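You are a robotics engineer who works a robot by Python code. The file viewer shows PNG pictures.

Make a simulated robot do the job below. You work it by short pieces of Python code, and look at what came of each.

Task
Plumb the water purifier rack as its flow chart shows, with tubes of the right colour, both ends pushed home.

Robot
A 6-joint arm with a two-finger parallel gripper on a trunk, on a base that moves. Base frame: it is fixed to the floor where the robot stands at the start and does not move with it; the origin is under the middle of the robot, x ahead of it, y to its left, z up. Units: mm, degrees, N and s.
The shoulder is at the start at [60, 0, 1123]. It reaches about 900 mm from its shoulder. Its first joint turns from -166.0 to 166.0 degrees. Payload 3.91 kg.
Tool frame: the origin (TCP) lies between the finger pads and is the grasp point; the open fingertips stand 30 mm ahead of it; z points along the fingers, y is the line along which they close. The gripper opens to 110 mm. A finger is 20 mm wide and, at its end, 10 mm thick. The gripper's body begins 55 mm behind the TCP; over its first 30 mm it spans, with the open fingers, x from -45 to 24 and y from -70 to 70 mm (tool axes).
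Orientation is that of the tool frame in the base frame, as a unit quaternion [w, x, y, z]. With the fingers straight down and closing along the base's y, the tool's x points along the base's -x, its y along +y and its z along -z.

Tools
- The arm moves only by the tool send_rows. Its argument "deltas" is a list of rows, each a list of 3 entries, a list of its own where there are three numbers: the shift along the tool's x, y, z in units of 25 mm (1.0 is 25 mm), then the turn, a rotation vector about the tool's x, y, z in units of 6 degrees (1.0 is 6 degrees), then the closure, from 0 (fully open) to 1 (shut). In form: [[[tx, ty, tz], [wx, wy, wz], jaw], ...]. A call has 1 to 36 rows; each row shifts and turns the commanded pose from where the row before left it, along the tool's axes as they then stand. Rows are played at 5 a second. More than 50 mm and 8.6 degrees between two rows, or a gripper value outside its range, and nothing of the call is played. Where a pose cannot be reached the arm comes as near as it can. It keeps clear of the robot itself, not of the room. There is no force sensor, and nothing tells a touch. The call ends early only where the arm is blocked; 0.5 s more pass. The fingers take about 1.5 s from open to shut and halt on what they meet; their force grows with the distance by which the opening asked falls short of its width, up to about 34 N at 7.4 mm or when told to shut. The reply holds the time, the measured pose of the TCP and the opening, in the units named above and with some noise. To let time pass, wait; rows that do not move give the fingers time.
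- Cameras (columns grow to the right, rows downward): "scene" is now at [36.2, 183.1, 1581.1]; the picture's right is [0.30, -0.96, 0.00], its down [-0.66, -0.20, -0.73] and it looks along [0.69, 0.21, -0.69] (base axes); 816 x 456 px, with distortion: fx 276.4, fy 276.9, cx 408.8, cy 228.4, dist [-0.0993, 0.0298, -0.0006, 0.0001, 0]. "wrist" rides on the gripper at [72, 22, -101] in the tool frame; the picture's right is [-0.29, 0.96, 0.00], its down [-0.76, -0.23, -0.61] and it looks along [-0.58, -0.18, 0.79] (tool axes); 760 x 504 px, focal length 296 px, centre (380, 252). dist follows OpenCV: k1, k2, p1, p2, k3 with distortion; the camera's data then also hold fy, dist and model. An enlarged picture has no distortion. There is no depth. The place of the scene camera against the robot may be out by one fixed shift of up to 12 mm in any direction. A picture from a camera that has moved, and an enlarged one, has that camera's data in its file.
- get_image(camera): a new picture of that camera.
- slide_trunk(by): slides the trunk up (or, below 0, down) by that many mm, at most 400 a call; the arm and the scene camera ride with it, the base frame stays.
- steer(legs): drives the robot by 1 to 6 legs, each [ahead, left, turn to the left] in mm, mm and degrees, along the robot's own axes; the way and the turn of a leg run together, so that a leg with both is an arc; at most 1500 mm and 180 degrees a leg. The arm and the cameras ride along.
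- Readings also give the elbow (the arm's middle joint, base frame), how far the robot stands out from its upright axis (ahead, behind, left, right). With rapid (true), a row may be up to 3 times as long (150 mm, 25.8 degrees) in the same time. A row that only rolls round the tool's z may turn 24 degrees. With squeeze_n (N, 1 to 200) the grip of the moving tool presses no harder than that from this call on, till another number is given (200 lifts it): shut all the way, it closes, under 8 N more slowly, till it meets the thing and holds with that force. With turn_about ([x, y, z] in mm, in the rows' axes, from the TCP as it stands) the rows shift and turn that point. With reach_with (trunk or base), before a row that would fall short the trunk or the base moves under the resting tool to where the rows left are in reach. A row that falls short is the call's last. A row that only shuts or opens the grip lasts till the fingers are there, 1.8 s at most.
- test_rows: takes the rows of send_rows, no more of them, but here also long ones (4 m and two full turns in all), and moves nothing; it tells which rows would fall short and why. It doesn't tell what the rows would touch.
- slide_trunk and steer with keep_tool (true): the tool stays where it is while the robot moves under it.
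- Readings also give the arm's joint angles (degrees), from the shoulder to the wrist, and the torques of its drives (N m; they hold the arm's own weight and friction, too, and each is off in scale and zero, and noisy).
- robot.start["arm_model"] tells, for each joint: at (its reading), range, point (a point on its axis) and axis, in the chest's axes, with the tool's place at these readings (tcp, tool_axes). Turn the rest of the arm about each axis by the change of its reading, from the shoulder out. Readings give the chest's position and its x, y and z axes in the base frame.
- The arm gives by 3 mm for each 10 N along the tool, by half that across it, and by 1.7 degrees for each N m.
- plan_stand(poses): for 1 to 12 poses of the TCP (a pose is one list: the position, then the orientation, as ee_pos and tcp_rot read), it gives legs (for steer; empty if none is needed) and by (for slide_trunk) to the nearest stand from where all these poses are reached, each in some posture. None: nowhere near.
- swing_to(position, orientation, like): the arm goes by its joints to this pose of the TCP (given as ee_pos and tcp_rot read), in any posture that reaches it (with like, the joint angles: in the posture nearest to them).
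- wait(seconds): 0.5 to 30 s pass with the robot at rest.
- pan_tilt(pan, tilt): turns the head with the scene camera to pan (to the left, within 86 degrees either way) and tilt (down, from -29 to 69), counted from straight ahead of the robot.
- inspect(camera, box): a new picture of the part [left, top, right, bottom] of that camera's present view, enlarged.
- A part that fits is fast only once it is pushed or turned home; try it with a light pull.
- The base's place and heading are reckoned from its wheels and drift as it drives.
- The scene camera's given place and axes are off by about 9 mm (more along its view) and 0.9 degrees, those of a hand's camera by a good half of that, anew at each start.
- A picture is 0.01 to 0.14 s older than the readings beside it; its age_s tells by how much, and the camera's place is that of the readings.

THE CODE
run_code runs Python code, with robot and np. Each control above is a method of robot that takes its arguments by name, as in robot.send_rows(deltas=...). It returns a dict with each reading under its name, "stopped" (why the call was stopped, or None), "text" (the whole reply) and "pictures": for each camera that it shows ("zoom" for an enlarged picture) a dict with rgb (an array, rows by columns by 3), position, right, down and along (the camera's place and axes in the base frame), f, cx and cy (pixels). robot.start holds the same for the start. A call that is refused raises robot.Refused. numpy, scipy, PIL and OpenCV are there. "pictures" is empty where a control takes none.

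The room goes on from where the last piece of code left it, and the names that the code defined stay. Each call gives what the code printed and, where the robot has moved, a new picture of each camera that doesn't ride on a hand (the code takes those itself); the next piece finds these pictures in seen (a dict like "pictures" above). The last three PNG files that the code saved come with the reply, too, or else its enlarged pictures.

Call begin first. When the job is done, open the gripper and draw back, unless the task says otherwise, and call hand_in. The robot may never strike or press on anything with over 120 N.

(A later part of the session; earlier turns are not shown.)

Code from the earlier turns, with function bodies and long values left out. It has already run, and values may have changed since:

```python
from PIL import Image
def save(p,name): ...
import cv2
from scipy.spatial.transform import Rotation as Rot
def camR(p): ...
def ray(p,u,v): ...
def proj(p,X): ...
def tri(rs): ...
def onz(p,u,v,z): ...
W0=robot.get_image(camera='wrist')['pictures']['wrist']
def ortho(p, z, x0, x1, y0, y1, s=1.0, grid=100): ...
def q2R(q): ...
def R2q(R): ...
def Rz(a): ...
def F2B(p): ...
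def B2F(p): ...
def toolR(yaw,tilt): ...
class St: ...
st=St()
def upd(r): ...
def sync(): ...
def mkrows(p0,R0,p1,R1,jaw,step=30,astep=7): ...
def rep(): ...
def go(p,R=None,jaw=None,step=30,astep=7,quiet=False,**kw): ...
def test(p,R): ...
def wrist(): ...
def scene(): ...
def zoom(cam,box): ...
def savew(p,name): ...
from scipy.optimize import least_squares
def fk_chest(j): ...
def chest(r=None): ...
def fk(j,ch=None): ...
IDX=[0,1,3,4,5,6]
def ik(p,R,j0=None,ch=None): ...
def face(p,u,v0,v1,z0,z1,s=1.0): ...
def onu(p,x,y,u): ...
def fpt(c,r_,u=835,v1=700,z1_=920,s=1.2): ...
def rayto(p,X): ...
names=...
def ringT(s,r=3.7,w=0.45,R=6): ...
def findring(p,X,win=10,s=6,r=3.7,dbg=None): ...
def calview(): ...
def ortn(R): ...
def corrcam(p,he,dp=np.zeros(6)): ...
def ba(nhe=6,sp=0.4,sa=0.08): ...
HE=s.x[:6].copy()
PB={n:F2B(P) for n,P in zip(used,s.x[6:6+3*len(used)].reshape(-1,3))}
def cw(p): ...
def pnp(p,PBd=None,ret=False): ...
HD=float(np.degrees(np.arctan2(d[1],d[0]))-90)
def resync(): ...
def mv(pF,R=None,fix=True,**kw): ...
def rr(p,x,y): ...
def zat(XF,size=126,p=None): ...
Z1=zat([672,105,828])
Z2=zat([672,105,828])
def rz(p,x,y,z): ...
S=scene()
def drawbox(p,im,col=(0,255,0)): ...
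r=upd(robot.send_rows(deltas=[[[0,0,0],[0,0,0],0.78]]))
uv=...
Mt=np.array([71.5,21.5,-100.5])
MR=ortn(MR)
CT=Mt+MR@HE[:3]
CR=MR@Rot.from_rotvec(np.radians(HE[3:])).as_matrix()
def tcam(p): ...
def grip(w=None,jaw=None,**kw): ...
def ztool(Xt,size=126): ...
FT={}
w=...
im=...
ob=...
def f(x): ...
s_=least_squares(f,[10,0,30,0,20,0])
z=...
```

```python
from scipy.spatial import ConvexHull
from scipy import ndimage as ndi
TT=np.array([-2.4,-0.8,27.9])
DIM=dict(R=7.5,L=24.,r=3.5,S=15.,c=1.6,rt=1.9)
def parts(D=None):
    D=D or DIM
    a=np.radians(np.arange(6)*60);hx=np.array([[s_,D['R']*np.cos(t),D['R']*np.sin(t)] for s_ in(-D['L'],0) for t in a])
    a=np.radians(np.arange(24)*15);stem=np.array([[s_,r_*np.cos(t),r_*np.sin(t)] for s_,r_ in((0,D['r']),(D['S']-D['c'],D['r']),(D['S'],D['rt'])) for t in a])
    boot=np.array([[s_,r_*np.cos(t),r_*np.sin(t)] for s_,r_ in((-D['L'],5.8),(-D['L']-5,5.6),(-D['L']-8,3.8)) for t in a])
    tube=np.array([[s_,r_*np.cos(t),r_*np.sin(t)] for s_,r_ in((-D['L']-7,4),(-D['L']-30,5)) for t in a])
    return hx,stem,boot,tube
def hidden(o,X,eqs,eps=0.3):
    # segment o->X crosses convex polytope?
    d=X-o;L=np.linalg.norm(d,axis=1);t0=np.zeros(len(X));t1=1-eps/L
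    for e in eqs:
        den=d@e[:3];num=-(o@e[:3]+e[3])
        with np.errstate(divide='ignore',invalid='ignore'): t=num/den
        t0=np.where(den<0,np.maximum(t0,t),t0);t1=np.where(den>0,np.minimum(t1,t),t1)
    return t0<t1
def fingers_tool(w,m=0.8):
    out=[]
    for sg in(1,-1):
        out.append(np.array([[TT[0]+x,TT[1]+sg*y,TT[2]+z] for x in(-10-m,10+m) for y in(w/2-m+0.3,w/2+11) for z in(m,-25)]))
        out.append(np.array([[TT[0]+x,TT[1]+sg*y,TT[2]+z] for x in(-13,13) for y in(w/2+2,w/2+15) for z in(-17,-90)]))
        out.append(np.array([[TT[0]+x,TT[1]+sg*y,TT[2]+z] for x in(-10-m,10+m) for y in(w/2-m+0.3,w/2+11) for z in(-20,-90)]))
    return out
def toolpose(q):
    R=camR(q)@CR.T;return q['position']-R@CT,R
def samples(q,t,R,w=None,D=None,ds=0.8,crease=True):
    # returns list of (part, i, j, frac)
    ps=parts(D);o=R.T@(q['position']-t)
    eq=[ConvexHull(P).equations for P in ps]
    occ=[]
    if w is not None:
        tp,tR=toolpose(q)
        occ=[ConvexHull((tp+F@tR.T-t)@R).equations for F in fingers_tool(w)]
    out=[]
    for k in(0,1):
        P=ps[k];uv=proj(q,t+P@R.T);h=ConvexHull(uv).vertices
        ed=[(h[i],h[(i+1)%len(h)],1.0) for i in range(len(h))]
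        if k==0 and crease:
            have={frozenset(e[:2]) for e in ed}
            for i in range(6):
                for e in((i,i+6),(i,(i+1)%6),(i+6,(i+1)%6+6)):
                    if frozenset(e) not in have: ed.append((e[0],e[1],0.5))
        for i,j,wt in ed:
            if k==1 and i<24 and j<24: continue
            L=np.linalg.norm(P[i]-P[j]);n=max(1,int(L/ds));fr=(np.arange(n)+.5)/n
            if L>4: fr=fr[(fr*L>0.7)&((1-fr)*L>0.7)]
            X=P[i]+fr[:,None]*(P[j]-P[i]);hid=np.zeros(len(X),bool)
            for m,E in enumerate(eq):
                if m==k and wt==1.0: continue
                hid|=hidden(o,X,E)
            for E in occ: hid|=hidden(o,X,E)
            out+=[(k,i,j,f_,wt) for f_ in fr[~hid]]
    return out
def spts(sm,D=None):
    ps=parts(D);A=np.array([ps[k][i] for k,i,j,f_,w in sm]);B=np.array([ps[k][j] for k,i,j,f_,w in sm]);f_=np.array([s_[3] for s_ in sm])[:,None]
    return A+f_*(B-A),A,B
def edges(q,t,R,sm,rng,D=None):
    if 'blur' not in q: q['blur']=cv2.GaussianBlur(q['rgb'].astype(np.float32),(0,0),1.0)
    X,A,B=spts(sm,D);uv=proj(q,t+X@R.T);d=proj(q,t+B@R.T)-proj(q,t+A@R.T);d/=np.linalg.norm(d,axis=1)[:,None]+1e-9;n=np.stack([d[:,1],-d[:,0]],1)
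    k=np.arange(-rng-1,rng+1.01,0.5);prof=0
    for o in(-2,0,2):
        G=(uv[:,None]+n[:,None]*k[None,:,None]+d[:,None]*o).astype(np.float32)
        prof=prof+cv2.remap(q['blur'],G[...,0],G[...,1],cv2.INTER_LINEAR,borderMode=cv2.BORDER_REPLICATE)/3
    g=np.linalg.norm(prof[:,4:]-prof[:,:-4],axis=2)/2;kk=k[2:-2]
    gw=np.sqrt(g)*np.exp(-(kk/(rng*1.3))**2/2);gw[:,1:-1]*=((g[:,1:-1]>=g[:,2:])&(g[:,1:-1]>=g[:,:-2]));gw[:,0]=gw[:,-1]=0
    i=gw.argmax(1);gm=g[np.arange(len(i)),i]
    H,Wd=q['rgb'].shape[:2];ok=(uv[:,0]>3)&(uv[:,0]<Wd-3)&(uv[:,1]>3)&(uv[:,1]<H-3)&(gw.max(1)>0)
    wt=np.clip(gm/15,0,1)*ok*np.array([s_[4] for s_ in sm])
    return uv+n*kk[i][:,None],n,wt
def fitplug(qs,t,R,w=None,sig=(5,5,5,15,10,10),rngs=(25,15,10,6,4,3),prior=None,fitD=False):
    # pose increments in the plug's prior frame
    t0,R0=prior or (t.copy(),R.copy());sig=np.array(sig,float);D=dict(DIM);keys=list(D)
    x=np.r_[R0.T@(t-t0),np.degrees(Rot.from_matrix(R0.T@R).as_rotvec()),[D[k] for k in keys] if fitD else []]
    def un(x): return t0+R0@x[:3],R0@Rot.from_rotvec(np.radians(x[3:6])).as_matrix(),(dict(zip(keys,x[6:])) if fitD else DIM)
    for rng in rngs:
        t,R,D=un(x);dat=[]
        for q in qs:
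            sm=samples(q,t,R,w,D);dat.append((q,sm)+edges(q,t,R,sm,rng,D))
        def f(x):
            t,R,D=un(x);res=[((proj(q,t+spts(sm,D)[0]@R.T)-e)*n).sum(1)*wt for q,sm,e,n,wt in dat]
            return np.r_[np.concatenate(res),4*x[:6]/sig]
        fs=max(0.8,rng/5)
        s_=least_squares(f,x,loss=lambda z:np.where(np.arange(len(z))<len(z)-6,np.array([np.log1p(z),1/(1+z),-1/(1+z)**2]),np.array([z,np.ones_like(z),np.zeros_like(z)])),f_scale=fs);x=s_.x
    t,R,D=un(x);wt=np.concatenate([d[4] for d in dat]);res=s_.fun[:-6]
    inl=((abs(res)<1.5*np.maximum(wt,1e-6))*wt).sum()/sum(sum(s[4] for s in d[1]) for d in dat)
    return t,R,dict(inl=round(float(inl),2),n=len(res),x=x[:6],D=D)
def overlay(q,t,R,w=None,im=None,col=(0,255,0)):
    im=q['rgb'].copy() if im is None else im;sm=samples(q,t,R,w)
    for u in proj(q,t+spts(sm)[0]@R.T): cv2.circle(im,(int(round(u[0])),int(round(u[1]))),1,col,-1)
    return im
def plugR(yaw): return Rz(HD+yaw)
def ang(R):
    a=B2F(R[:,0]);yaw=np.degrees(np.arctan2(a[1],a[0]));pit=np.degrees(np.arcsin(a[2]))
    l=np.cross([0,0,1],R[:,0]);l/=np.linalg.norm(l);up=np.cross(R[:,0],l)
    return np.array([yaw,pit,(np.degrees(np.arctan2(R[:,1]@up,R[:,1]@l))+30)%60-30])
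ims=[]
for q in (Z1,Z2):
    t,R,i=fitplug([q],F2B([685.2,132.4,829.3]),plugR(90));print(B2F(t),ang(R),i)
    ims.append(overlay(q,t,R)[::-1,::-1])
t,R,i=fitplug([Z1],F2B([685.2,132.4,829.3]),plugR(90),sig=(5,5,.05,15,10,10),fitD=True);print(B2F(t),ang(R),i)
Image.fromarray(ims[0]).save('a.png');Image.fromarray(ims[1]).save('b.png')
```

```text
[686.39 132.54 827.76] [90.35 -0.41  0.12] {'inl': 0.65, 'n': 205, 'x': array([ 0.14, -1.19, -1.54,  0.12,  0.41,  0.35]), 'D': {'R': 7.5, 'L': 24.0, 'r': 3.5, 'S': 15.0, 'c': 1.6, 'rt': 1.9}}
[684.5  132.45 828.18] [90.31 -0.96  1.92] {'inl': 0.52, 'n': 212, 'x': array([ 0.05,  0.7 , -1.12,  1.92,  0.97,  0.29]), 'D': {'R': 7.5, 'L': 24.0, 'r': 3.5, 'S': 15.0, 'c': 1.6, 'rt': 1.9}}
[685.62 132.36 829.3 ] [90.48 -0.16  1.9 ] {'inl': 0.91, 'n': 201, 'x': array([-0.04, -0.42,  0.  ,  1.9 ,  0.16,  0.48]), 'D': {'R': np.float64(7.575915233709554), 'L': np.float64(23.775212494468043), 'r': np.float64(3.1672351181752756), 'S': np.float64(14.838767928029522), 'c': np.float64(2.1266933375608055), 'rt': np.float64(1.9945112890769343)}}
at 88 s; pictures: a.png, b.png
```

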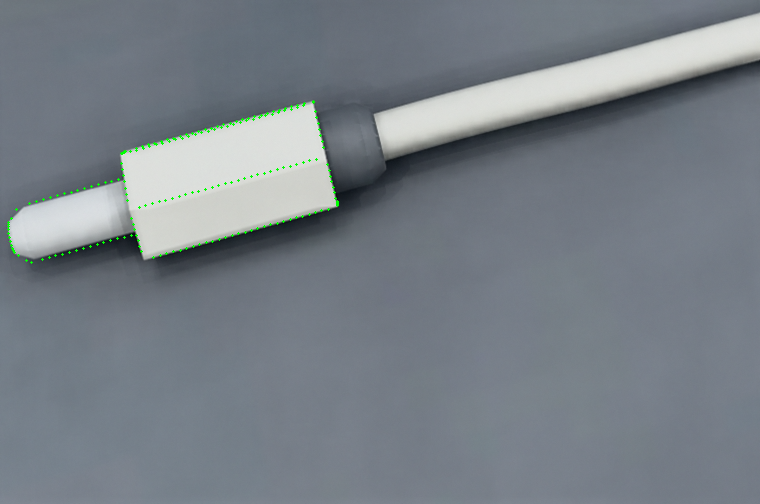

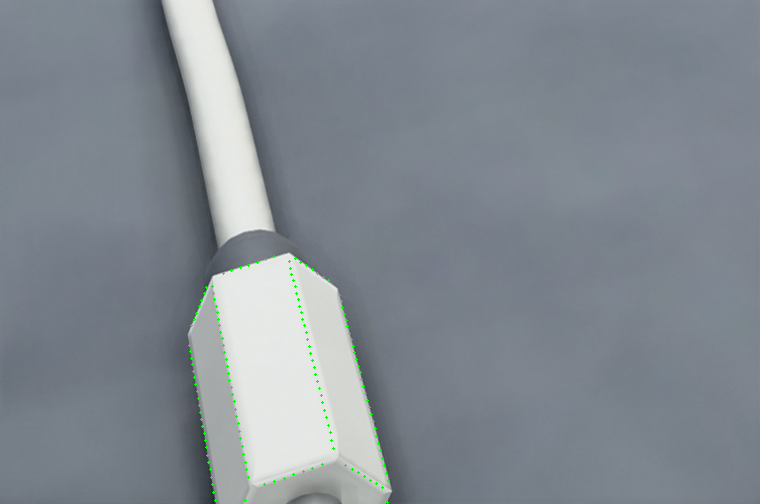

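```python
DIM.update(R=7.6,L=23.9,r=3.19,S=14.9,c=2.1,rt=2.0)
grip(26)
mv([600,160,980],toolR(0,30))
def drive(left,ahead=0):
    r=upd(robot.steer(legs=[[ahead,left,0]]));sync();print('base',r['robot x, y, heading'],'chest F',B2F(r['chest position']),r['stopped'])
USED=set()
def relocate(ps):
    global HD
    for win in(14,4):
        ob=[]
        for q in ps:
            for n,X in PB.items():
                if n in USED or np.linalg.norm(X-q['position'])>420: continue
                o=findring(q,B2F(X),r=4,win=win)
                if o and o[1]>0.8: ob.append((q,n,proj(q,F2B(o[0]))[0]))
        c=np.mean([PB[n] for q,n,uv in ob],0)
        def T(x,X): return c+Rz(x[3])@(X-c)+x[:3]
        s_=least_squares(lambda x:np.r_[np.ravel([proj(q,T(x,PB[n]))[0]-uv for q,n,uv in ob]),x[3]*0.3],np.zeros(4),loss='soft_l1')
        for n in PB: PB[n]=T(s_.x,PB[n])
        HD+=s_.x[3];print('reloc',B2F(s_.x[:3]),round(s_.x[3],2),len(ob),'rms',np.sqrt(np.mean(s_.fun**2)).round(2),sorted({n for q,n,uv in ob}))
drive(230)
ps=[]
for v in(480,320):
    mv([690,v,930],toolR(0,30));ps.append(cw(wrist()))
relocate(ps)
for n in names[:9]: print(n,B2F(PB[n]))
print(findring(ps[0],B2F(PB['TAP_O']),r=4))
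savew(ps[0],'a.png');savew(ps[1],'b.png')
```

```text
t 92.8 F [600.14 158.52 981.4 ] err [ 0.14 -1.48  1.4 ] aerr [-0.28 -0.3   0.26] w 26.3 j [-0.8, 3.7, 0.0, 104.3, -0.8, 41.8, 1.1] stop None
base [-65.3, 402.7, 27.9] chest F [134.01 383.26 924.9 ] None
t 96.8 F [689.92 481.08 930.9 ] err [-0.08  1.08  0.9 ] aerr [ 0.08 -0.01  0.1 ] w 26.3 j [-13.9, 22.4, 0.0, 91.8, -11.3, 37.0, 21.2] stop None
t 98.5 F [691.54 319.89 931.  ] err [ 1.54 -0.11  1.  ] aerr [ 0.11 -0.02 -0.01] w 26.3 j [9.3, 21.6, 0.0, 92.9, 8.3, 36.2, -14.8] stop None
reloc [-0.16 -0.6   1.22] 0.11 16 rms 0.33 ['CARB_I', 'CARB_O', 'DRAIN_I', 'MEM_I', 'MEM_P', 'MEM_W', 'PUMP_I', 'PUMP_O', 'SED_I', 'SED_O', 'TAP_O', 'VAL_I']
reloc [ 0. -0. -0.] 0.0 16 rms 0.33 ['CARB_I', 'CARB_O', 'DRAIN_I', 'MEM_I', 'MEM_P', 'MEM_W', 'PUMP_I', 'PUMP_O', 'SED_I', 'SED_O', 'TAP_O', 'VAL_I']
TAP_O [799.34 575.83 871.78]
CARB_I [799.34 512.83 871.98]
CARB_O [799.34 476.56 872.07]
SED_I [799.32 413.12 872.22]
SED_O [799.36 376.93 872.36]
PUMP_I [799.4  313.67 872.57]
PUMP_O [799.26 277.5  872.76]
DRAIN_I [799.11 214.41 873.03]
MEM_I [799.1  151.43 873.24]
(array([799.34, 575.78, 871.89]), 0.9411554336547852)
at 98 s; pictures: scene, a.png, b.png
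```

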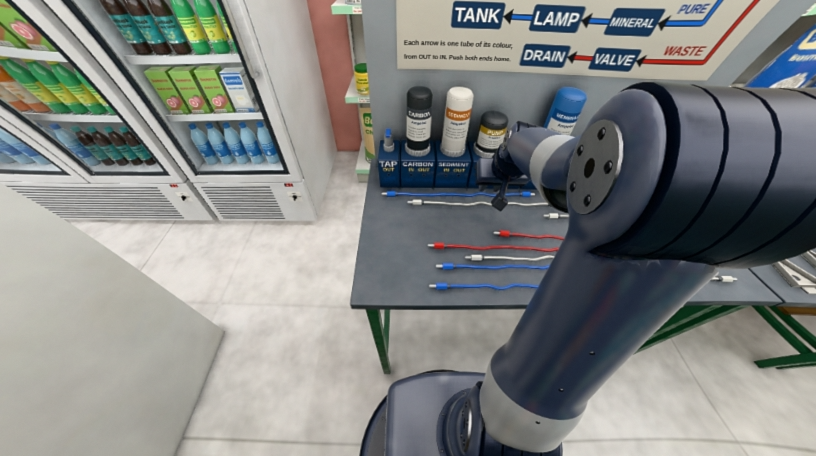

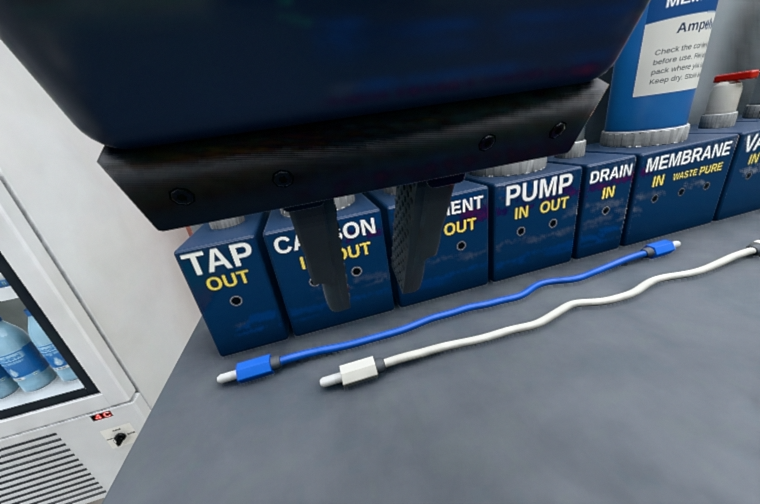

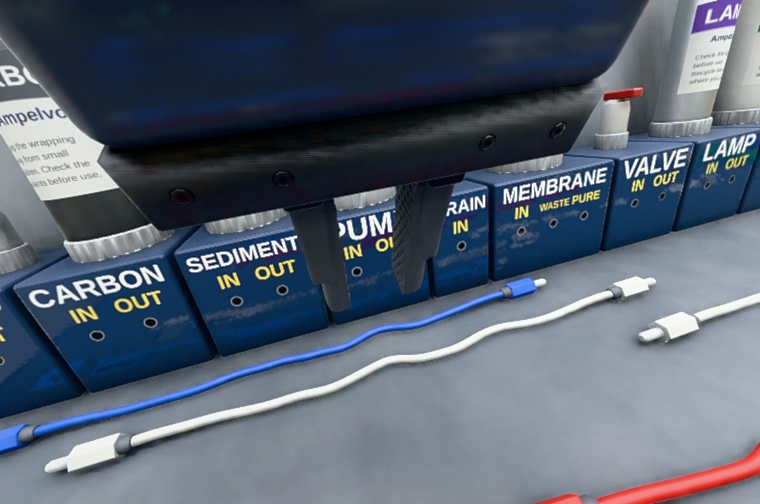

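```python
TILT=30
def portz(v):
    P=np.array([B2F(PB[n]) for n in names])[::-1];return float(np.interp(v,P[:,1],P[:,2]))
def zplug(v): return portz(v)-43.5
def guess(p,tip,rear,z=None):
    a=rz(p,*tip,829);z=z or zplug(a[1]);a=rz(p,*tip,z);b=rz(p,*rear,z);d=(a-b)/np.linalg.norm(a-b)
    return F2B(a-d*DIM['S']),plugR(np.degrees(np.arctan2(d[1],d[0])))
def curcam():
    q=dict(W0);q['position']=st.p+st.R@CT;q['right'],q['down'],q['along']=(st.R@CR).T;return q
def zB(X,size=150): return zat(B2F(X),size,curcam())
def setpose(q): st.cp,st.cR=toolpose(q)
def graspT(t,R,back=11.5,dz=0.5): return t-back*R[:,0]+[0,0,dz]
def crop(im,q,X,w=420,h=330):
    u=proj(q,X)[0];H,Wd=im.shape[:2];x0=int(np.clip(u[0]-w/2,0,Wd-w));y0=int(np.clip(u[1]-h/2,0,H-h));return im[y0:y0+h,x0:x0+w][::-1,::-1]
def lookplug(t,R,w=None,size=170,name='a.png',sig=(6,6,1.0,15,3,10),rngs=(45,30,20,12,8,5,3,3)):
    q=zB(t-5*R[:,0],size);t,R,i=fitplug([q],t,R,w=st.r['gripper_width'],sig=sig,rngs=rngs)
    print('plug',B2F(t),ang(R),'inl',i['inl'],i['n'],'dx',i['x'])
    if name: Image.fromarray(crop(overlay(q,t,R,st.r['gripper_width']),q,t-5*R[:,0])).save(name)
    return q,t,R
def hover(t,R,h=40,tilt=None,dyaw=0,**kw):
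    Rg=toolR(ang(R)[0]+dyaw,tilt or TILT);return mv(B2F(graspT(t,R)+[0,0,h]-Rg@TT),Rg,**kw)
t,R=guess(ps[0],(319,381),(381,365));print(B2F(t),ang(R))
mv([690,470,950],toolR(90,30))
hover(t,R,40)
q,t,R=lookplug(t,R);savew(wrist(),'b.png')
```

```text
[733.03 507.64 828.45] [86.57  0.    0.  ]
t 101.5 F [689.05 470.03 948.3 ] err [-0.95  0.03 -1.7 ] aerr [-0.25  0.28  0.3 ] w 26.3 j [1.5, 34.1, 0.0, 70.7, 30.4, 78.3, -99.1] stop None
t 102.7 F [730.95 479.72 892.3 ] err [ 0.36 -0.49  0.39] aerr [0.28 0.16 0.13] w 26.3 j [0.5, 42.6, 0.0, 67.5, 32.0, 71.5, -98.1] stop None
plug [731.84 508.9  827.96] [89.81  0.76  1.08] inl 0.83 187 dx [ 1.18  1.26 -0.48  1.1  -0.73  3.25]
at 103 s; pictures: scene, a.png, b.png
```

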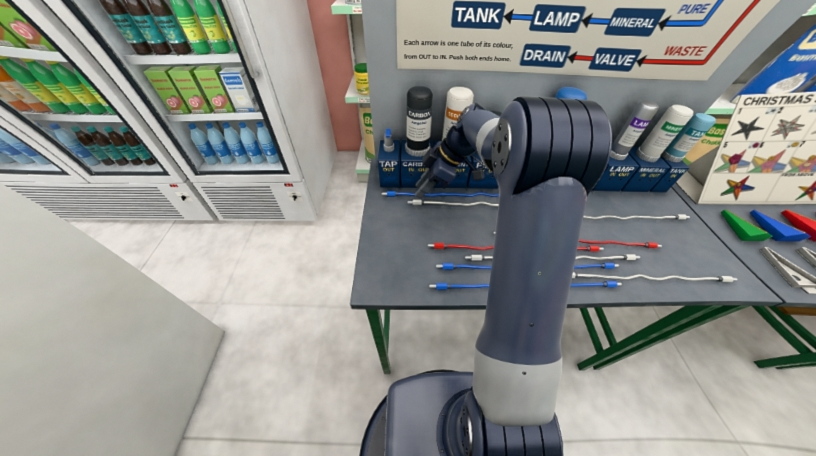

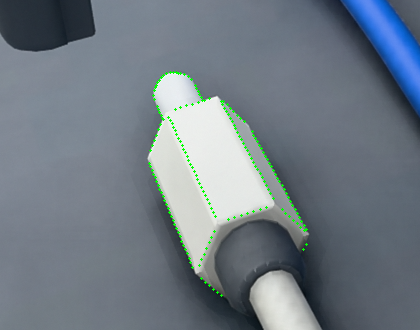

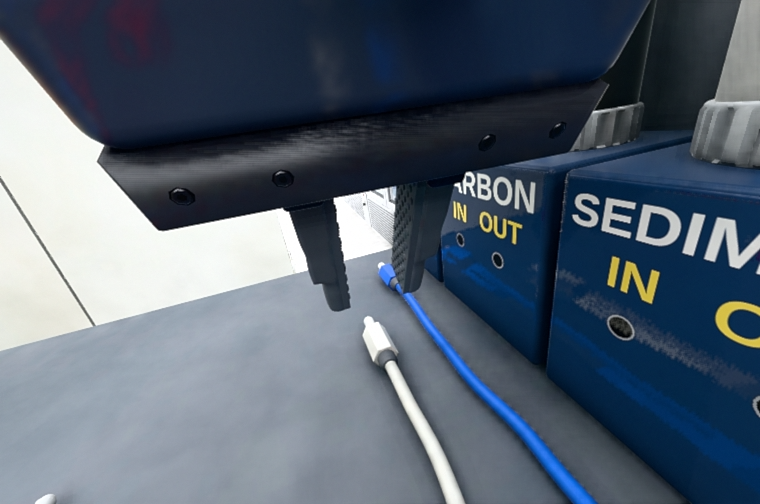

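```python
pt=tcam(W0)
for xy in[(160,231),(98,162),(607,82),(573,150)]:
    o,d=rr(pt,*xy);print([ (o+d*(x-o[0])/d[0]).round(1) for x in(15,21.6)])
def to_grasp(q,t,R,h=0,tilt=None,dyaw=0,step=8,back=11.5,dz=0.5):
    setpose(q);Rg=toolR(ang(R)[0]+dyaw,tilt or TILT);return go(graspT(t,R,back,dz)+[0,0,h]-Rg@TT,Rg,step=step)
to_grasp(q,t,R,h=12)
q,t,R=lookplug(t,R,rngs=(20,12,8,5,3,3));savew(wrist(),'b.png');print(st.r['joint torques'])
```

```text
[array([ 15. ,  57.6, -52.2]), array([ 21.6,  53.6, -58. ])]
[array([ 15. ,  57.9, -72.5]), array([ 21.6,  53.8, -76.2])]
[array([ 15. , -62. , -73.6]), array([ 21.6, -53.4, -77.2])]
[array([ 15. , -64.3, -52.9]), array([ 21.6, -55.5, -58.7])]
t 103.9 F [730.59 482.63 862.2 ] err [-0.36  1.26 -1.07] aerr [ 0.25  0.04 -0.06] w 26.3 j [0.2, 45.5, 0.0, 68.0, 32.3, 70.0, -102.5] stop None
plug [731.23 510.07 828.28] [89.95  1.01  0.63] inl 0.83 179 dx [ 1.18  0.62  0.29 -0.44 -0.24  0.14]
[0.43, -19.56, 0.26, -6.34, 0.44, 0.1, -0.07]
at 104 s; pictures: scene, a.png, b.png
```

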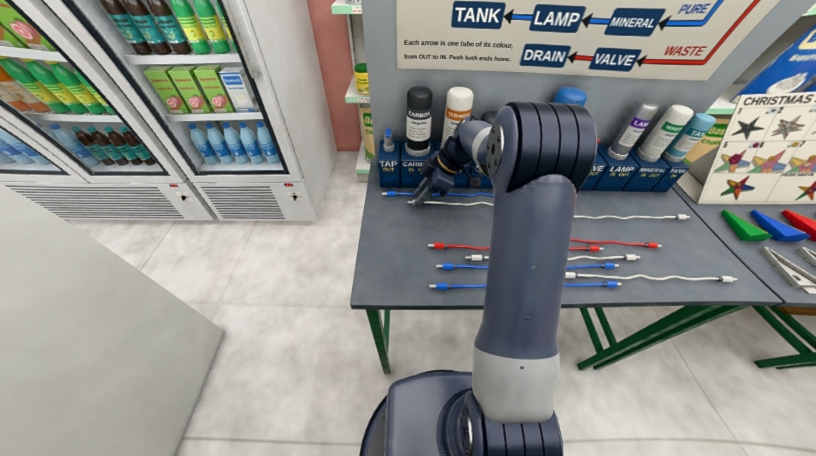

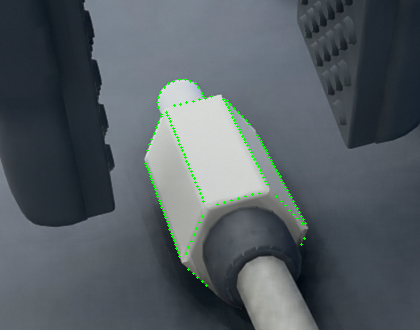

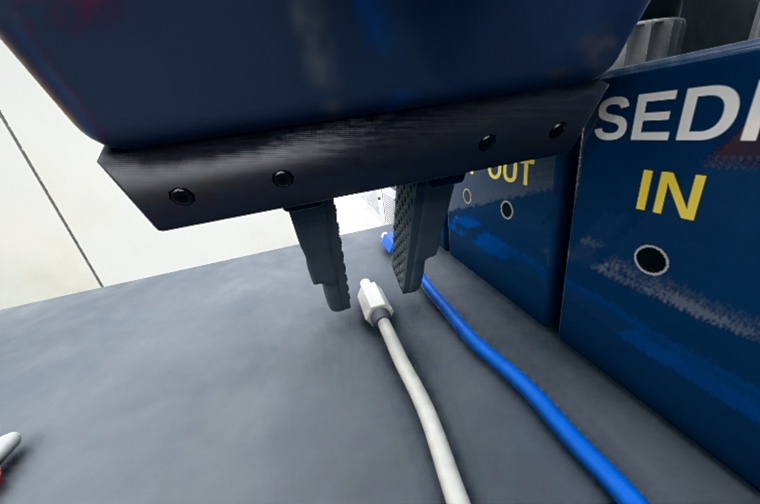

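```python
def intool(q,t,R):
    tp,tR=toolpose(q);return tR.T@(t-tp),tR.T@R
def showtool(tt,Rt):
    G=toolR(-HD,TILT) # level frame: forward,left,up
    a=G@Rt[:,0];print('  in hand: front-T (fwd,left,up)',G@(tt-TT),'yaw,pitch',np.degrees([np.arctan2(a[1],a[0]),np.arcsin(a[2])]).round(1))
to_grasp(q,t,R,h=0,step=4);print(st.r['joint torques'])
q,t,R=lookplug(t,R,rngs=(20,12,8,5,3,3),name=None);tt,Rt=intool(q,t,R);showtool(tt,Rt)
print(grip(jaw=1.0));print(st.r['joint torques'])
q=zB(t-5*R[:,0],126);savew(q,'a.png')
```

```text
t 105.0 F [731.05 485.8  851.3 ] err [ 0.64  3.25 -0.24] aerr [-0.39  0.14  0.05] w 26.3 j [-0.2, 46.3, 0.0, 68.6, 32.1, 68.6, -102.8] stop None
[0.5, -19.54, 0.26, -5.96, 0.41, -0.02, 0.01]
plug [731.07 509.62 828.3 ] [90.    1.19  0.48] inl 0.82 171 dx [-0.45  0.16  0.02 -0.16 -0.18  0.05]
  in hand: front-T (fwd,left,up) [10.31 -0.02 -0.26] yaw,pitch [0.2 1.5]
13.4
[0.7, -19.31, 0.1, -6.02, 0.43, 0.06, 0.01]
at 106 s; pictures: scene, a.png
```

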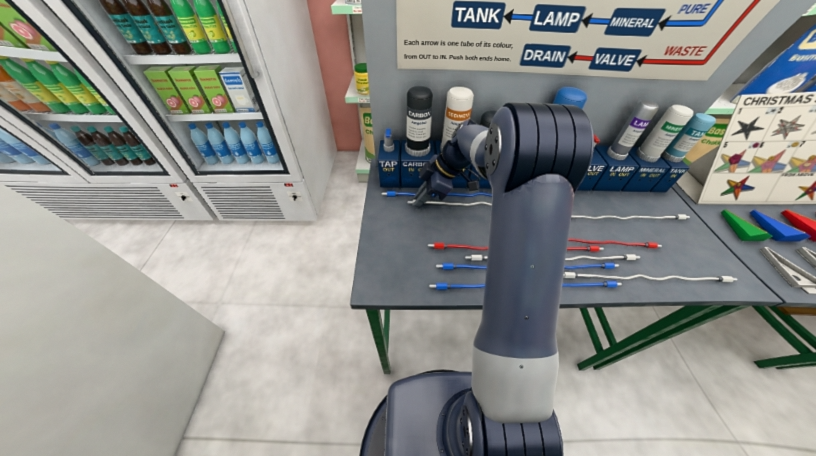

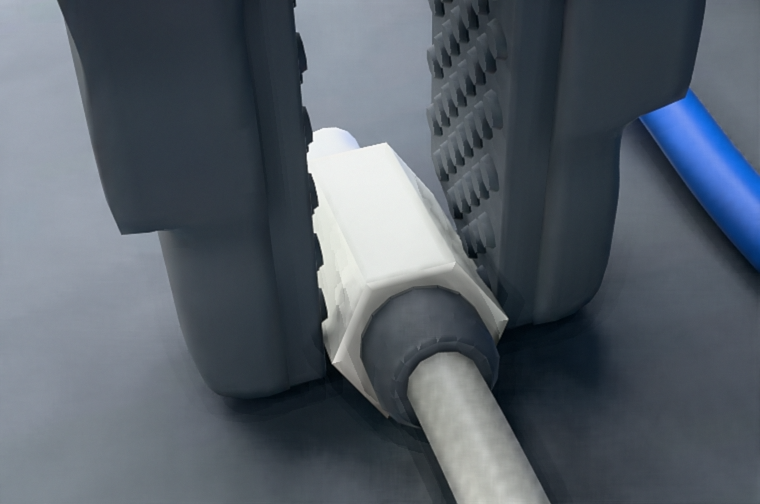

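```python
def rel(dF,R=None,**kw): return go(st.cp+F2B(dF),R,**kw)
def inhand(tt,Rt,name='a.png',rngs=(20,12,8,5,3,3),sig=(3,1,3,15,5,1.5)):
    q=cw(ztool(tt,126));tp,tR=toolpose(q)
    t,R,i=fitplug([q],tp+tR@tt,tR@Rt,w=st.r['gripper_width'],sig=sig,rngs=rngs)
    tt,Rt=intool(q,t,R);print('inhand inl',i['inl'],i['n'],'dx',i['x'],'w',st.r['gripper_width']);showtool(tt,Rt)
    if name: Image.fromarray(crop(overlay(q,t,R,st.r['gripper_width']),q,t-8*R[:,0],420,400)).save(name)
    return q,tt,Rt
rel([0,0,20],step=8);rel([-20,0,50],step=15)
q,tt,Rt=inhand(tt,Rt)
def zscene(XF,size=260,name='b.png'):
    S=scene();uv=proj(S,F2B(XF))[0];h=size*456/816
    x0=np.clip(uv[0]-size/2,0,816-size);y0=np.clip(uv[1]-h/2,0,456-h)
    z=zoom('scene',[x0,y0,x0+size,y0+h]);save(z,name);return z
zscene([720,400,860],200)
```

```text
t 106.5 F [729.38 485.45 872.  ] err [-1.02  2.9   0.46] aerr [-0.41 -0.26 -0.06] w 13.4 j [-0.2, 44.4, 0.0, 67.9, 31.6, 70.3, -101.6] stop None
t 107.7 F [709.79 484.07 922.9 ] err [-0.62  1.53  1.36] aerr [-0.52 -0.29 -0.17] w 13.4 j [-0.2, 38.1, 0.0, 69.3, 30.8, 74.5, -98.9] stop None
inhand inl 0.83 86 dx [ 0.44  0.07 -0.28  0.62  0.87  0.21] w 13.4
  in hand: front-T (fwd,left,up) [10.76  0.05 -0.53] yaw,pitch [0.4 0.7]
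at 108 s; pictures: scene, a.png, b.png
```

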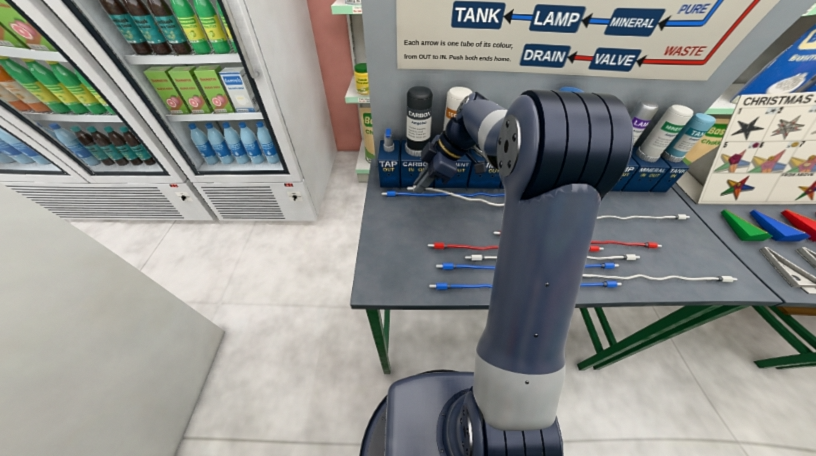

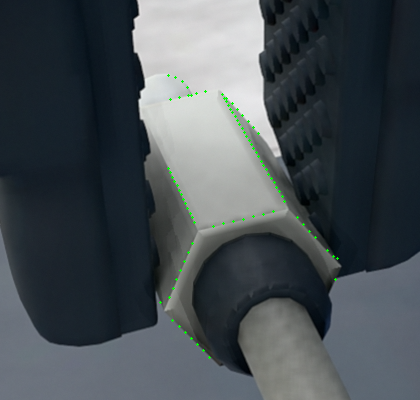

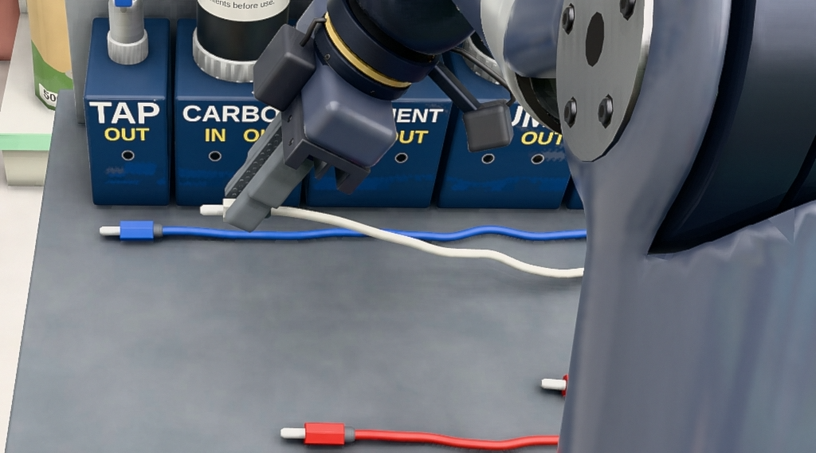

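```python
def tipgo(XF,yaw=0,tilt=None,**kw):
    Rg=toolR(yaw,tilt or TILT);tip=tt+DIM['S']*Rt[:,0];return mv(B2F(F2B(XF)-Rg@tip),Rg,**kw)
P=B2F(PB['TAP_O'])
tipgo([730,555,895],45,step=15,astep=5)
zscene([680,400,840],260,'a.png')
tipgo(P+[-30,0,10],0,step=15,astep=5)
zscene([680,400,840],260,'b.png');savew(wrist(),'c.png')
```

```text
t 109.8 F [698.84 527.   918.4 ] err [-1.23  1.02  0.08] aerr [0.22 0.33 0.13] w 13.4 j [-9.3, 28.0, 0.0, 86.2, 25.5, 43.9, -51.0] stop None
t 112.3 F [726.49 577.08 905.3 ] err [-1.17  0.6   0.21] aerr [ 0.11  0.09 -0.01] w 13.4 j [-24.3, 33.5, 0.0, 80.1, -18.2, 40.2, 35.3] stop None
at 113 s; pictures: scene, a.png, b.png, c.png
```

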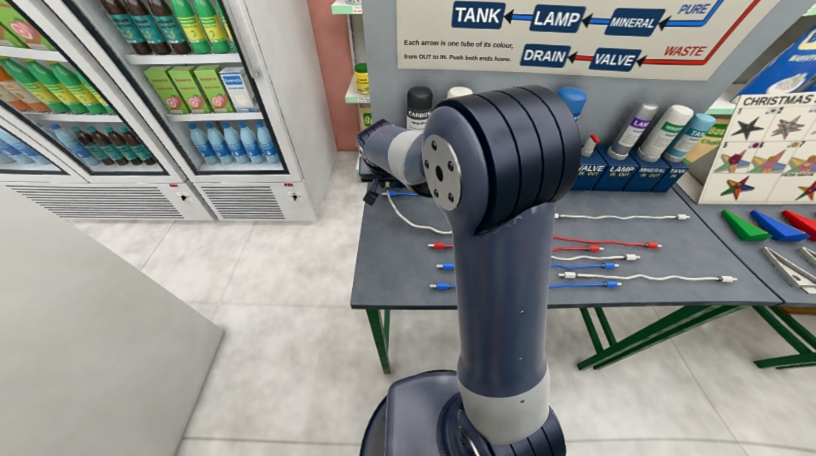

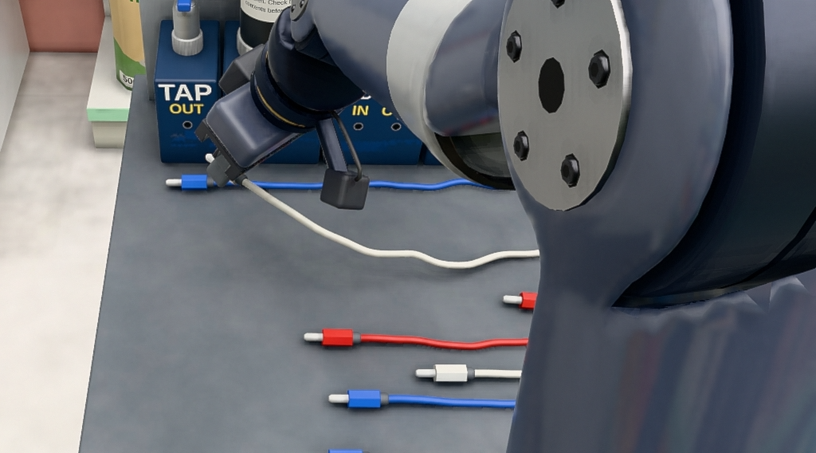

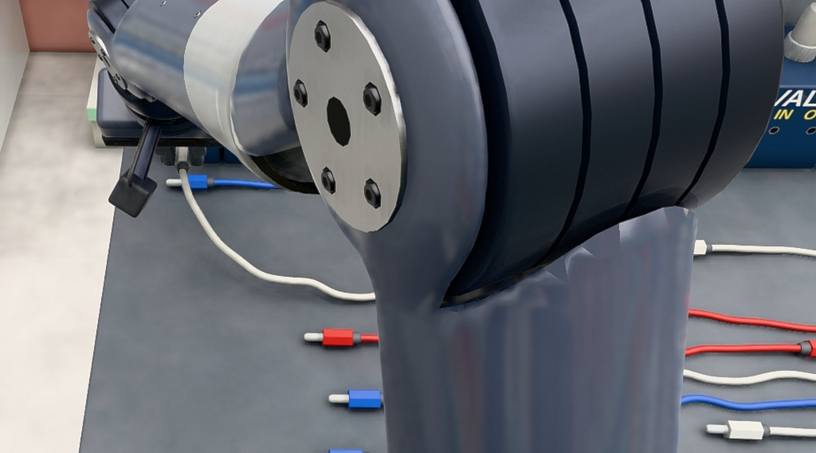

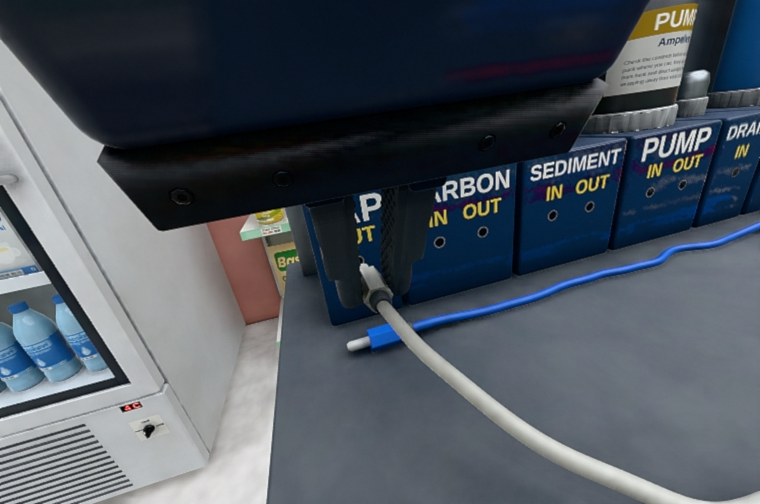

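```python
def measure(port,name='a.png',refit=True,show=True):
    global tt,Rt
    q=cw(ztool(tt+6*Rt[:,0],126));tp,tR=toolpose(q)
    if refit:
        t,R,i=fitplug([q],tp+tR@tt,tR@Rt,w=st.r['gripper_width'],sig=(2,1,2,15,3,1.5),rngs=(12,8,5,3,3))
        tt,Rt=intool(q,t,R);print('inhand inl',i['inl'],i['n'],'dx',i['x'],'w',st.r['gripper_width']);showtool(tt,Rt)
    t,R=tp+tR@tt,tR@Rt;tip=B2F(t+DIM['S']*R[:,0]);P=B2F(PB[port])
    o=findring(q,P,r=4,win=4)
    # neighbours, from the full picture at the same pose
    wf=cw(wrist());nb=[]
    for n,X in PB.items():
        if n not in USED and n!=port and np.linalg.norm(X-PB[port])<170:
            oo=findring(wf,B2F(X),r=4,win=4)
            if oo and oo[1]>0.8: nb.append(np.r_[B2F(X)[1]-P[1],(oo[0]-B2F(X))[1:]])
    print('tip-port(model)',tip-P,'ring',None if o is None else ((o[0]-P),round(o[1],2)),'ang',ang(R),'nb',[x.round(1).tolist() for x in nb])
    if name:
        im=overlay(q,t,R,st.r['gripper_width']);a=np.radians(np.arange(0,360,15))
        C=o[0] if o and o[1]>0.5 else P
        for u in proj(q,np.stack([np.full(24,C[0]),C[1]+4*np.cos(a),C[2]+4*np.sin(a)],1)@Rz(HD).T): cv2.circle(im,tuple(u.round().astype(int)),1,(255,0,0),-1)
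        Image.fromarray(crop(im,q,t+6*R[:,0],400,400)).save(name)
    return q,tip,(o[0] if o and o[1]>0.5 else None),R,wf
tipgo(P+[-16,0,0],0,step=8)
q,tip,ring,R,wf=measure('TAP_O')
```

```text
t 117.0 F [742.55 576.72 895.1 ] err [0.89 0.24 0.01] aerr [0.11 0.21 0.11] w 13.4 j [-23.6, 36.0, 0.0, 78.0, -17.8, 39.6, 34.4] stop None
inhand inl 0.84 86 dx [-0.04  0.01 -0.05 -0.21 -0.25  0.12] w 13.4
  in hand: front-T (fwd,left,up) [10.72  0.06 -0.58] yaw,pitch [0.5 0.9]
tip-port(model) [-16.55   0.49  -0.26] ring (array([ 0.  , -0.13,  0.23]), 0.54) ang [0.56 0.68 0.82] nb [[-63.0, -0.9, -0.2], [-99.3, -1.1, -0.2], [-162.7, -1.4, -0.2]]
at 120 s; pictures: scene, a.png
```

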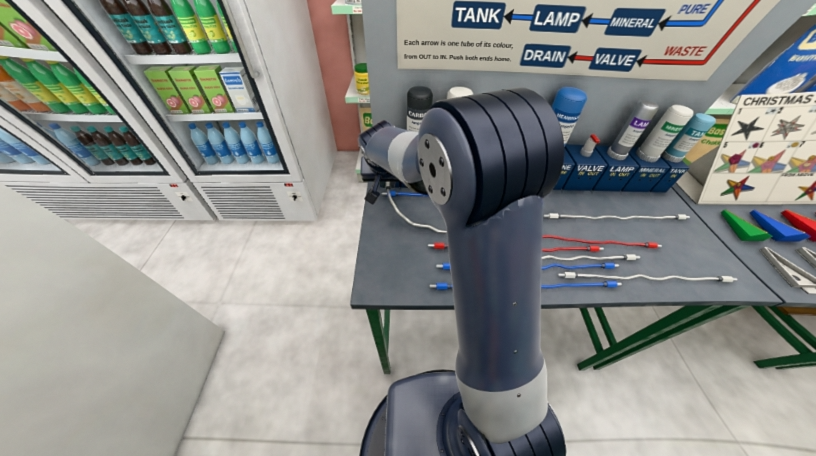

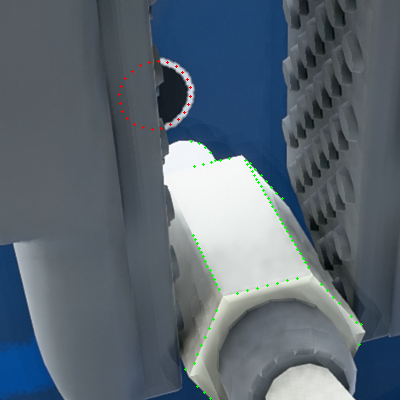

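```python
def jac(j,Xt):
    J=[];p0,R0=fk(j);x0=p0+R0@Xt
    for i in IDX:
        jj=np.array(j,float);jj[i]+=0.01;p,R=fk(jj);J.append((p+R@Xt-x0)/np.radians(0.01)/1000)
    return np.array(J)
def torq(): return np.array(st.r['joint torques'])[IDX]
def force(t0):
    J=jac(st.r['joint angles'],TT);w=1/np.array([.4,.5,.3,.12,.12,.1])
    return B2F(np.linalg.lstsq(J*w[:,None],(torq()-t0)*w,rcond=None)[0])
def relq(dF,**kw):
    return go(st.cp+F2B(dF),None,quiet=True,**kw)
setpose(q)
Rn=Rot.from_rotvec(F2B(np.radians([0,0.6,-0.5]))).as_matrix()@st.cR
tipT=tt+DIM['S']*Rt[:,0]
tgt=ring+[-3,-0.1,0]
go(F2B(tgt)-Rn@tipT,Rn,step=5)
T0=torq();print(T0)
for i in range(4):
    relq([3,0,0],step=3);print(i,'cmd tip',(B2F(st.cp+st.cR@tipT)-ring),'meas',B2F(st.p-st.cp),'F',force(T0),torq()-T0)
    if force(T0)[0]>12: break
q2,tip2,_,_,_=measure('TAP_O')
```

```text
t 124.2 F [755.01 577.73 895.8 ] err [-0.04  1.22 -0.13] aerr [ 0.51 -0.02  0.28] w 13.4 j [-22.9, 37.8, 0.0, 74.7, -16.1, 41.3, 32.9] stop None
[  0.66 -17.95  -6.88  -0.19  -0.6    0.01]
0 cmd tip [-0.  -0.1  0. ] meas [-0.35 -0.11 -0.23] F [-0.31 -0.02  0.2 ] [-0.11 -0.33  0.26 -0.03 -0.02  0.01]
1 cmd tip [ 3.  -0.1  0. ] meas [0.29 0.54 0.87] F [ 0.1  -0.08 -0.47] [ 0.18 -0.01  0.42  0.02 -0.03  0.  ]
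2 cmd tip [ 6.  -0.1  0. ] meas [-1.72  0.69 -0.63] F [ 2.91 -0.15 -1.73] [ 0.75  0.88 -0.22 -0.12 -0.32 -0.01]
3 cmd tip [ 9.  -0.1  0. ] meas [-0.9  -0.46 -0.43] F [ 3.05  0.3  -1.74] [ 0.59  0.74 -0.21 -0.05 -0.43 -0.01]
inhand inl 0.8 86 dx [-0.    0.01  0.07  0.1  -0.16 -0.02] w 13.4
  in hand: front-T (fwd,left,up) [10.72  0.07 -0.51] yaw,pitch [0.5 1.1]
tip-port(model) [7.24 1.5  1.53] ring (array([ 0.  , -0.97, -0.41]), 0.14) ang [0.1  0.18 1.34] nb [[-63.0, 0.5, 0.7], [-99.3, 0.5, 0.7], [-162.7, 0.3, 0.7]]
at 126 s; pictures: scene, a.png
```

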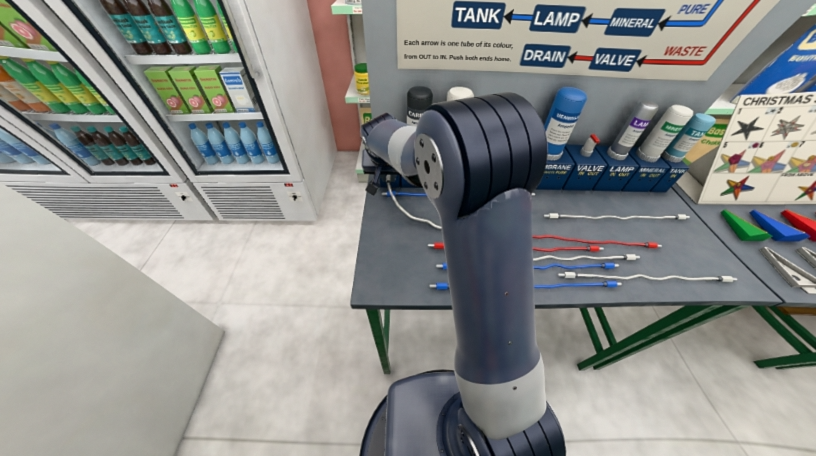

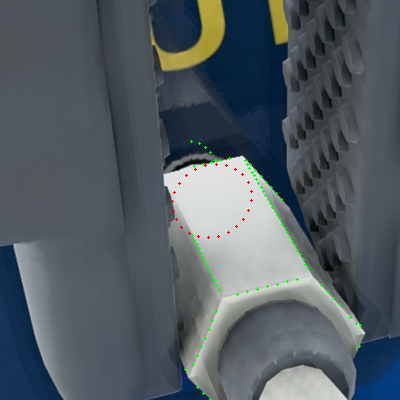

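```python
for i in range(7):
    relq([2 if i<2 else 1.5,0,0],step=3);F=force(T0);print(i,'cmd tip',(B2F(st.cp+st.cR@tipT)-ring),'meas',B2F(st.p-st.cp),'F',F,torq()-T0)
    if F[0]>15: break
q2,tip2,_,_,_=measure('TAP_O')
```

```text
0 cmd tip [11.  -0.1  0. ] meas [-3.34 -0.22  0.87] F [ 3.4   0.18 -1.55] [ 0.7   0.88 -0.63 -0.09 -0.43 -0.03]
1 cmd tip [13.  -0.1  0. ] meas [-4.13 -0.08 -1.63] F [ 5.96  0.11 -2.  ] [ 1.3   1.14 -1.39 -0.23 -0.8  -0.04]
2 cmd tip [14.5 -0.1  0. ] meas [-4.9   0.44  0.47] F [ 8.53  0.1  -1.94] [ 1.75  0.94 -2.19 -0.44 -1.27 -0.04]
3 cmd tip [16.  -0.1  0. ] meas [-4.29  0.55 -0.93] F [11.08 -0.19 -1.78] [ 2.52  0.69 -3.03 -0.63 -1.71 -0.04]
4 cmd tip [17.5 -0.1  0. ] meas [-2.24 -0.45  0.37] F [ 9.34 -0.28 -0.86] [ 1.94  0.11 -2.66 -0.67 -1.52  0.02]
5 cmd tip [19.  -0.1  0. ] meas [-3.66 -0.5  -0.03] F [ 8.92 -0.1  -0.99] [ 2.07  0.1  -2.47 -0.5  -1.47 -0.04]
6 cmd tip [20.5 -0.1  0. ] meas [-4.71 -0.51 -0.03] F [12.23 -0.35 -1.22] [ 2.93  0.36 -3.7  -0.71 -1.94 -0.02]
inhand inl 0.87 87 dx [-0.02 -0.06 -0.05 -0.06  0.06 -0.18] w 13.4
  in hand: front-T (fwd,left,up) [10.69  0.01 -0.55] yaw,pitch [0.3 1. ]
tip-port(model) [15.61 -0.61  0.06] ring (array([ 0.  , -3.35, -3.66]), 0.1) ang [-0.17 -0.39  1.16] nb [[-63.0, -1.1, -0.1], [-99.3, -1.0, -0.1], [-162.7, -1.0, -0.1]]
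at 129 s; pictures: scene, a.png
```

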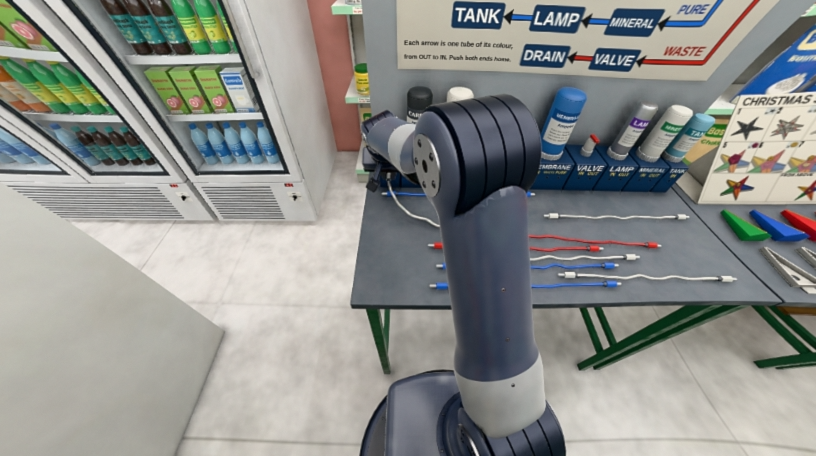

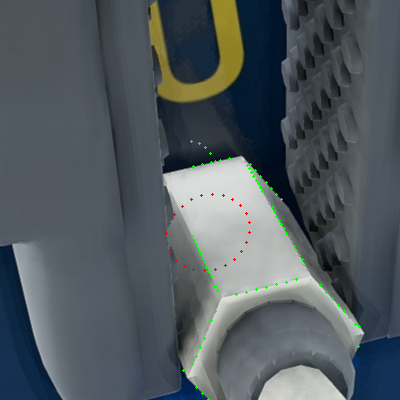

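```python
for d in(1.5,1.5,-4,-4,-2,-2,-1.5):
    relq([d,0,0],step=3);F=force(T0);print('cmd tip',(B2F(st.cp+st.cR@tipT)-ring),'meas',B2F(st.p-st.cp),'F',F)
    if F[0]<-7: break
q2,tip2,_,_,_=measure('TAP_O')
```

```text
cmd tip [22.  -0.1  0. ] meas [-6.07 -0.47  0.07] F [15.08 -0.59 -1.45]
cmd tip [23.5 -0.1  0. ] meas [-7.57 -0.47  0.17] F [17.78 -0.61 -1.78]
cmd tip [19.5 -0.1  0. ] meas [-3.62 -0.56 -0.03] F [ 9.83 -0.79 -0.18]
cmd tip [15.5 -0.1  0. ] meas [ 0.15 -0.55 -0.23] F [ 0.55 -0.35  2.17]
cmd tip [13.5 -0.1  0. ] meas [ 2.07 -0.51 -0.43] F [-4.98 -0.44  2.05]
cmd tip [11.5 -0.1  0. ] meas [ 3.93 -0.55 -0.53] F [-9.74 -0.5   1.57]
inhand inl 0.82 87 dx [ 0.    0.01  0.03  0.03 -0.08  0.02] w 13.4
  in hand: front-T (fwd,left,up) [10.7   0.03 -0.53] yaw,pitch [0.3 1.1]
tip-port(model) [16.5  -0.82 -0.37] ring None ang [0.06 0.75 1.46] nb [[-63.0, -0.8, -0.3], [-99.3, -0.4, -0.3], [-162.7, 0.4, -0.4]]
at 132 s; pictures: scene, a.png
```

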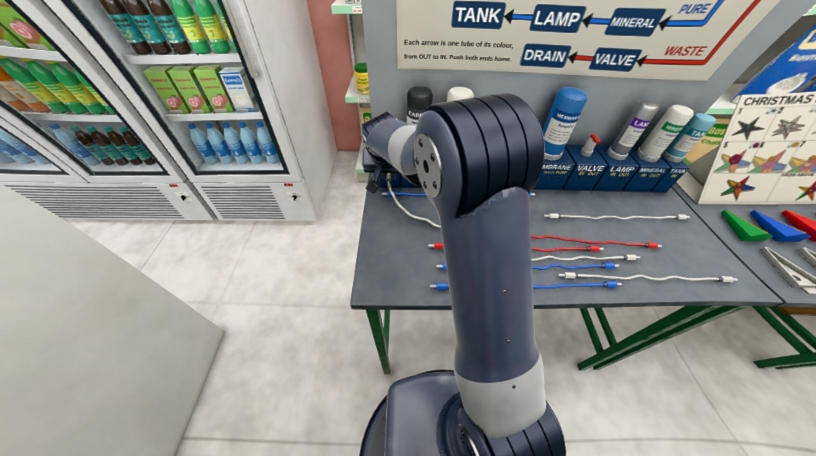

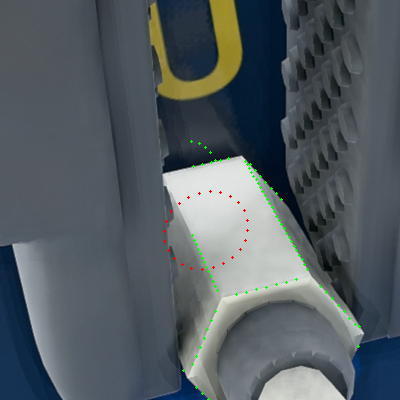

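```python
relq([4.2,0,0],step=3);print(force(T0))
grip(25);USED.add('TAP_O')
rel([-20,0,35],step=10);rel([-30,0,40])
mv([640,400,1010],toolR(0,5))
Wv=cw(wrist());savew(Wv,'a.png')
save(zscene([720,520,850],160),'b.png')
```

```text
[ 1.08 -0.08  0.89]
t 134.7 F [754.02 577.35 931.  ] err [0.27 0.85 0.07] aerr [0.43 0.   0.15] w 24.4 j [-22.9, 35.1, 0.0, 72.4, -14.8, 46.1, 31.0] stop None
t 135.7 F [722.99 575.21 969.6 ] err [-0.76 -1.29 -1.33] aerr [0.43 0.   0.15] w 24.4 j [-24.3, 28.9, 0.0, 74.9, -14.7, 50.1, 31.4] stop None
t 137.6 F [ 640.59  399.47 1009.6 ] err [ 0.59 -0.53 -0.4 ] aerr [ 0.15 -0.01  0.1 ] w 24.4 j [-2.2, 19.9, 0.0, 75.9, 0.0, 79.1, 2.0] stop None
at 138 s; pictures: scene, a.png, b.png
```

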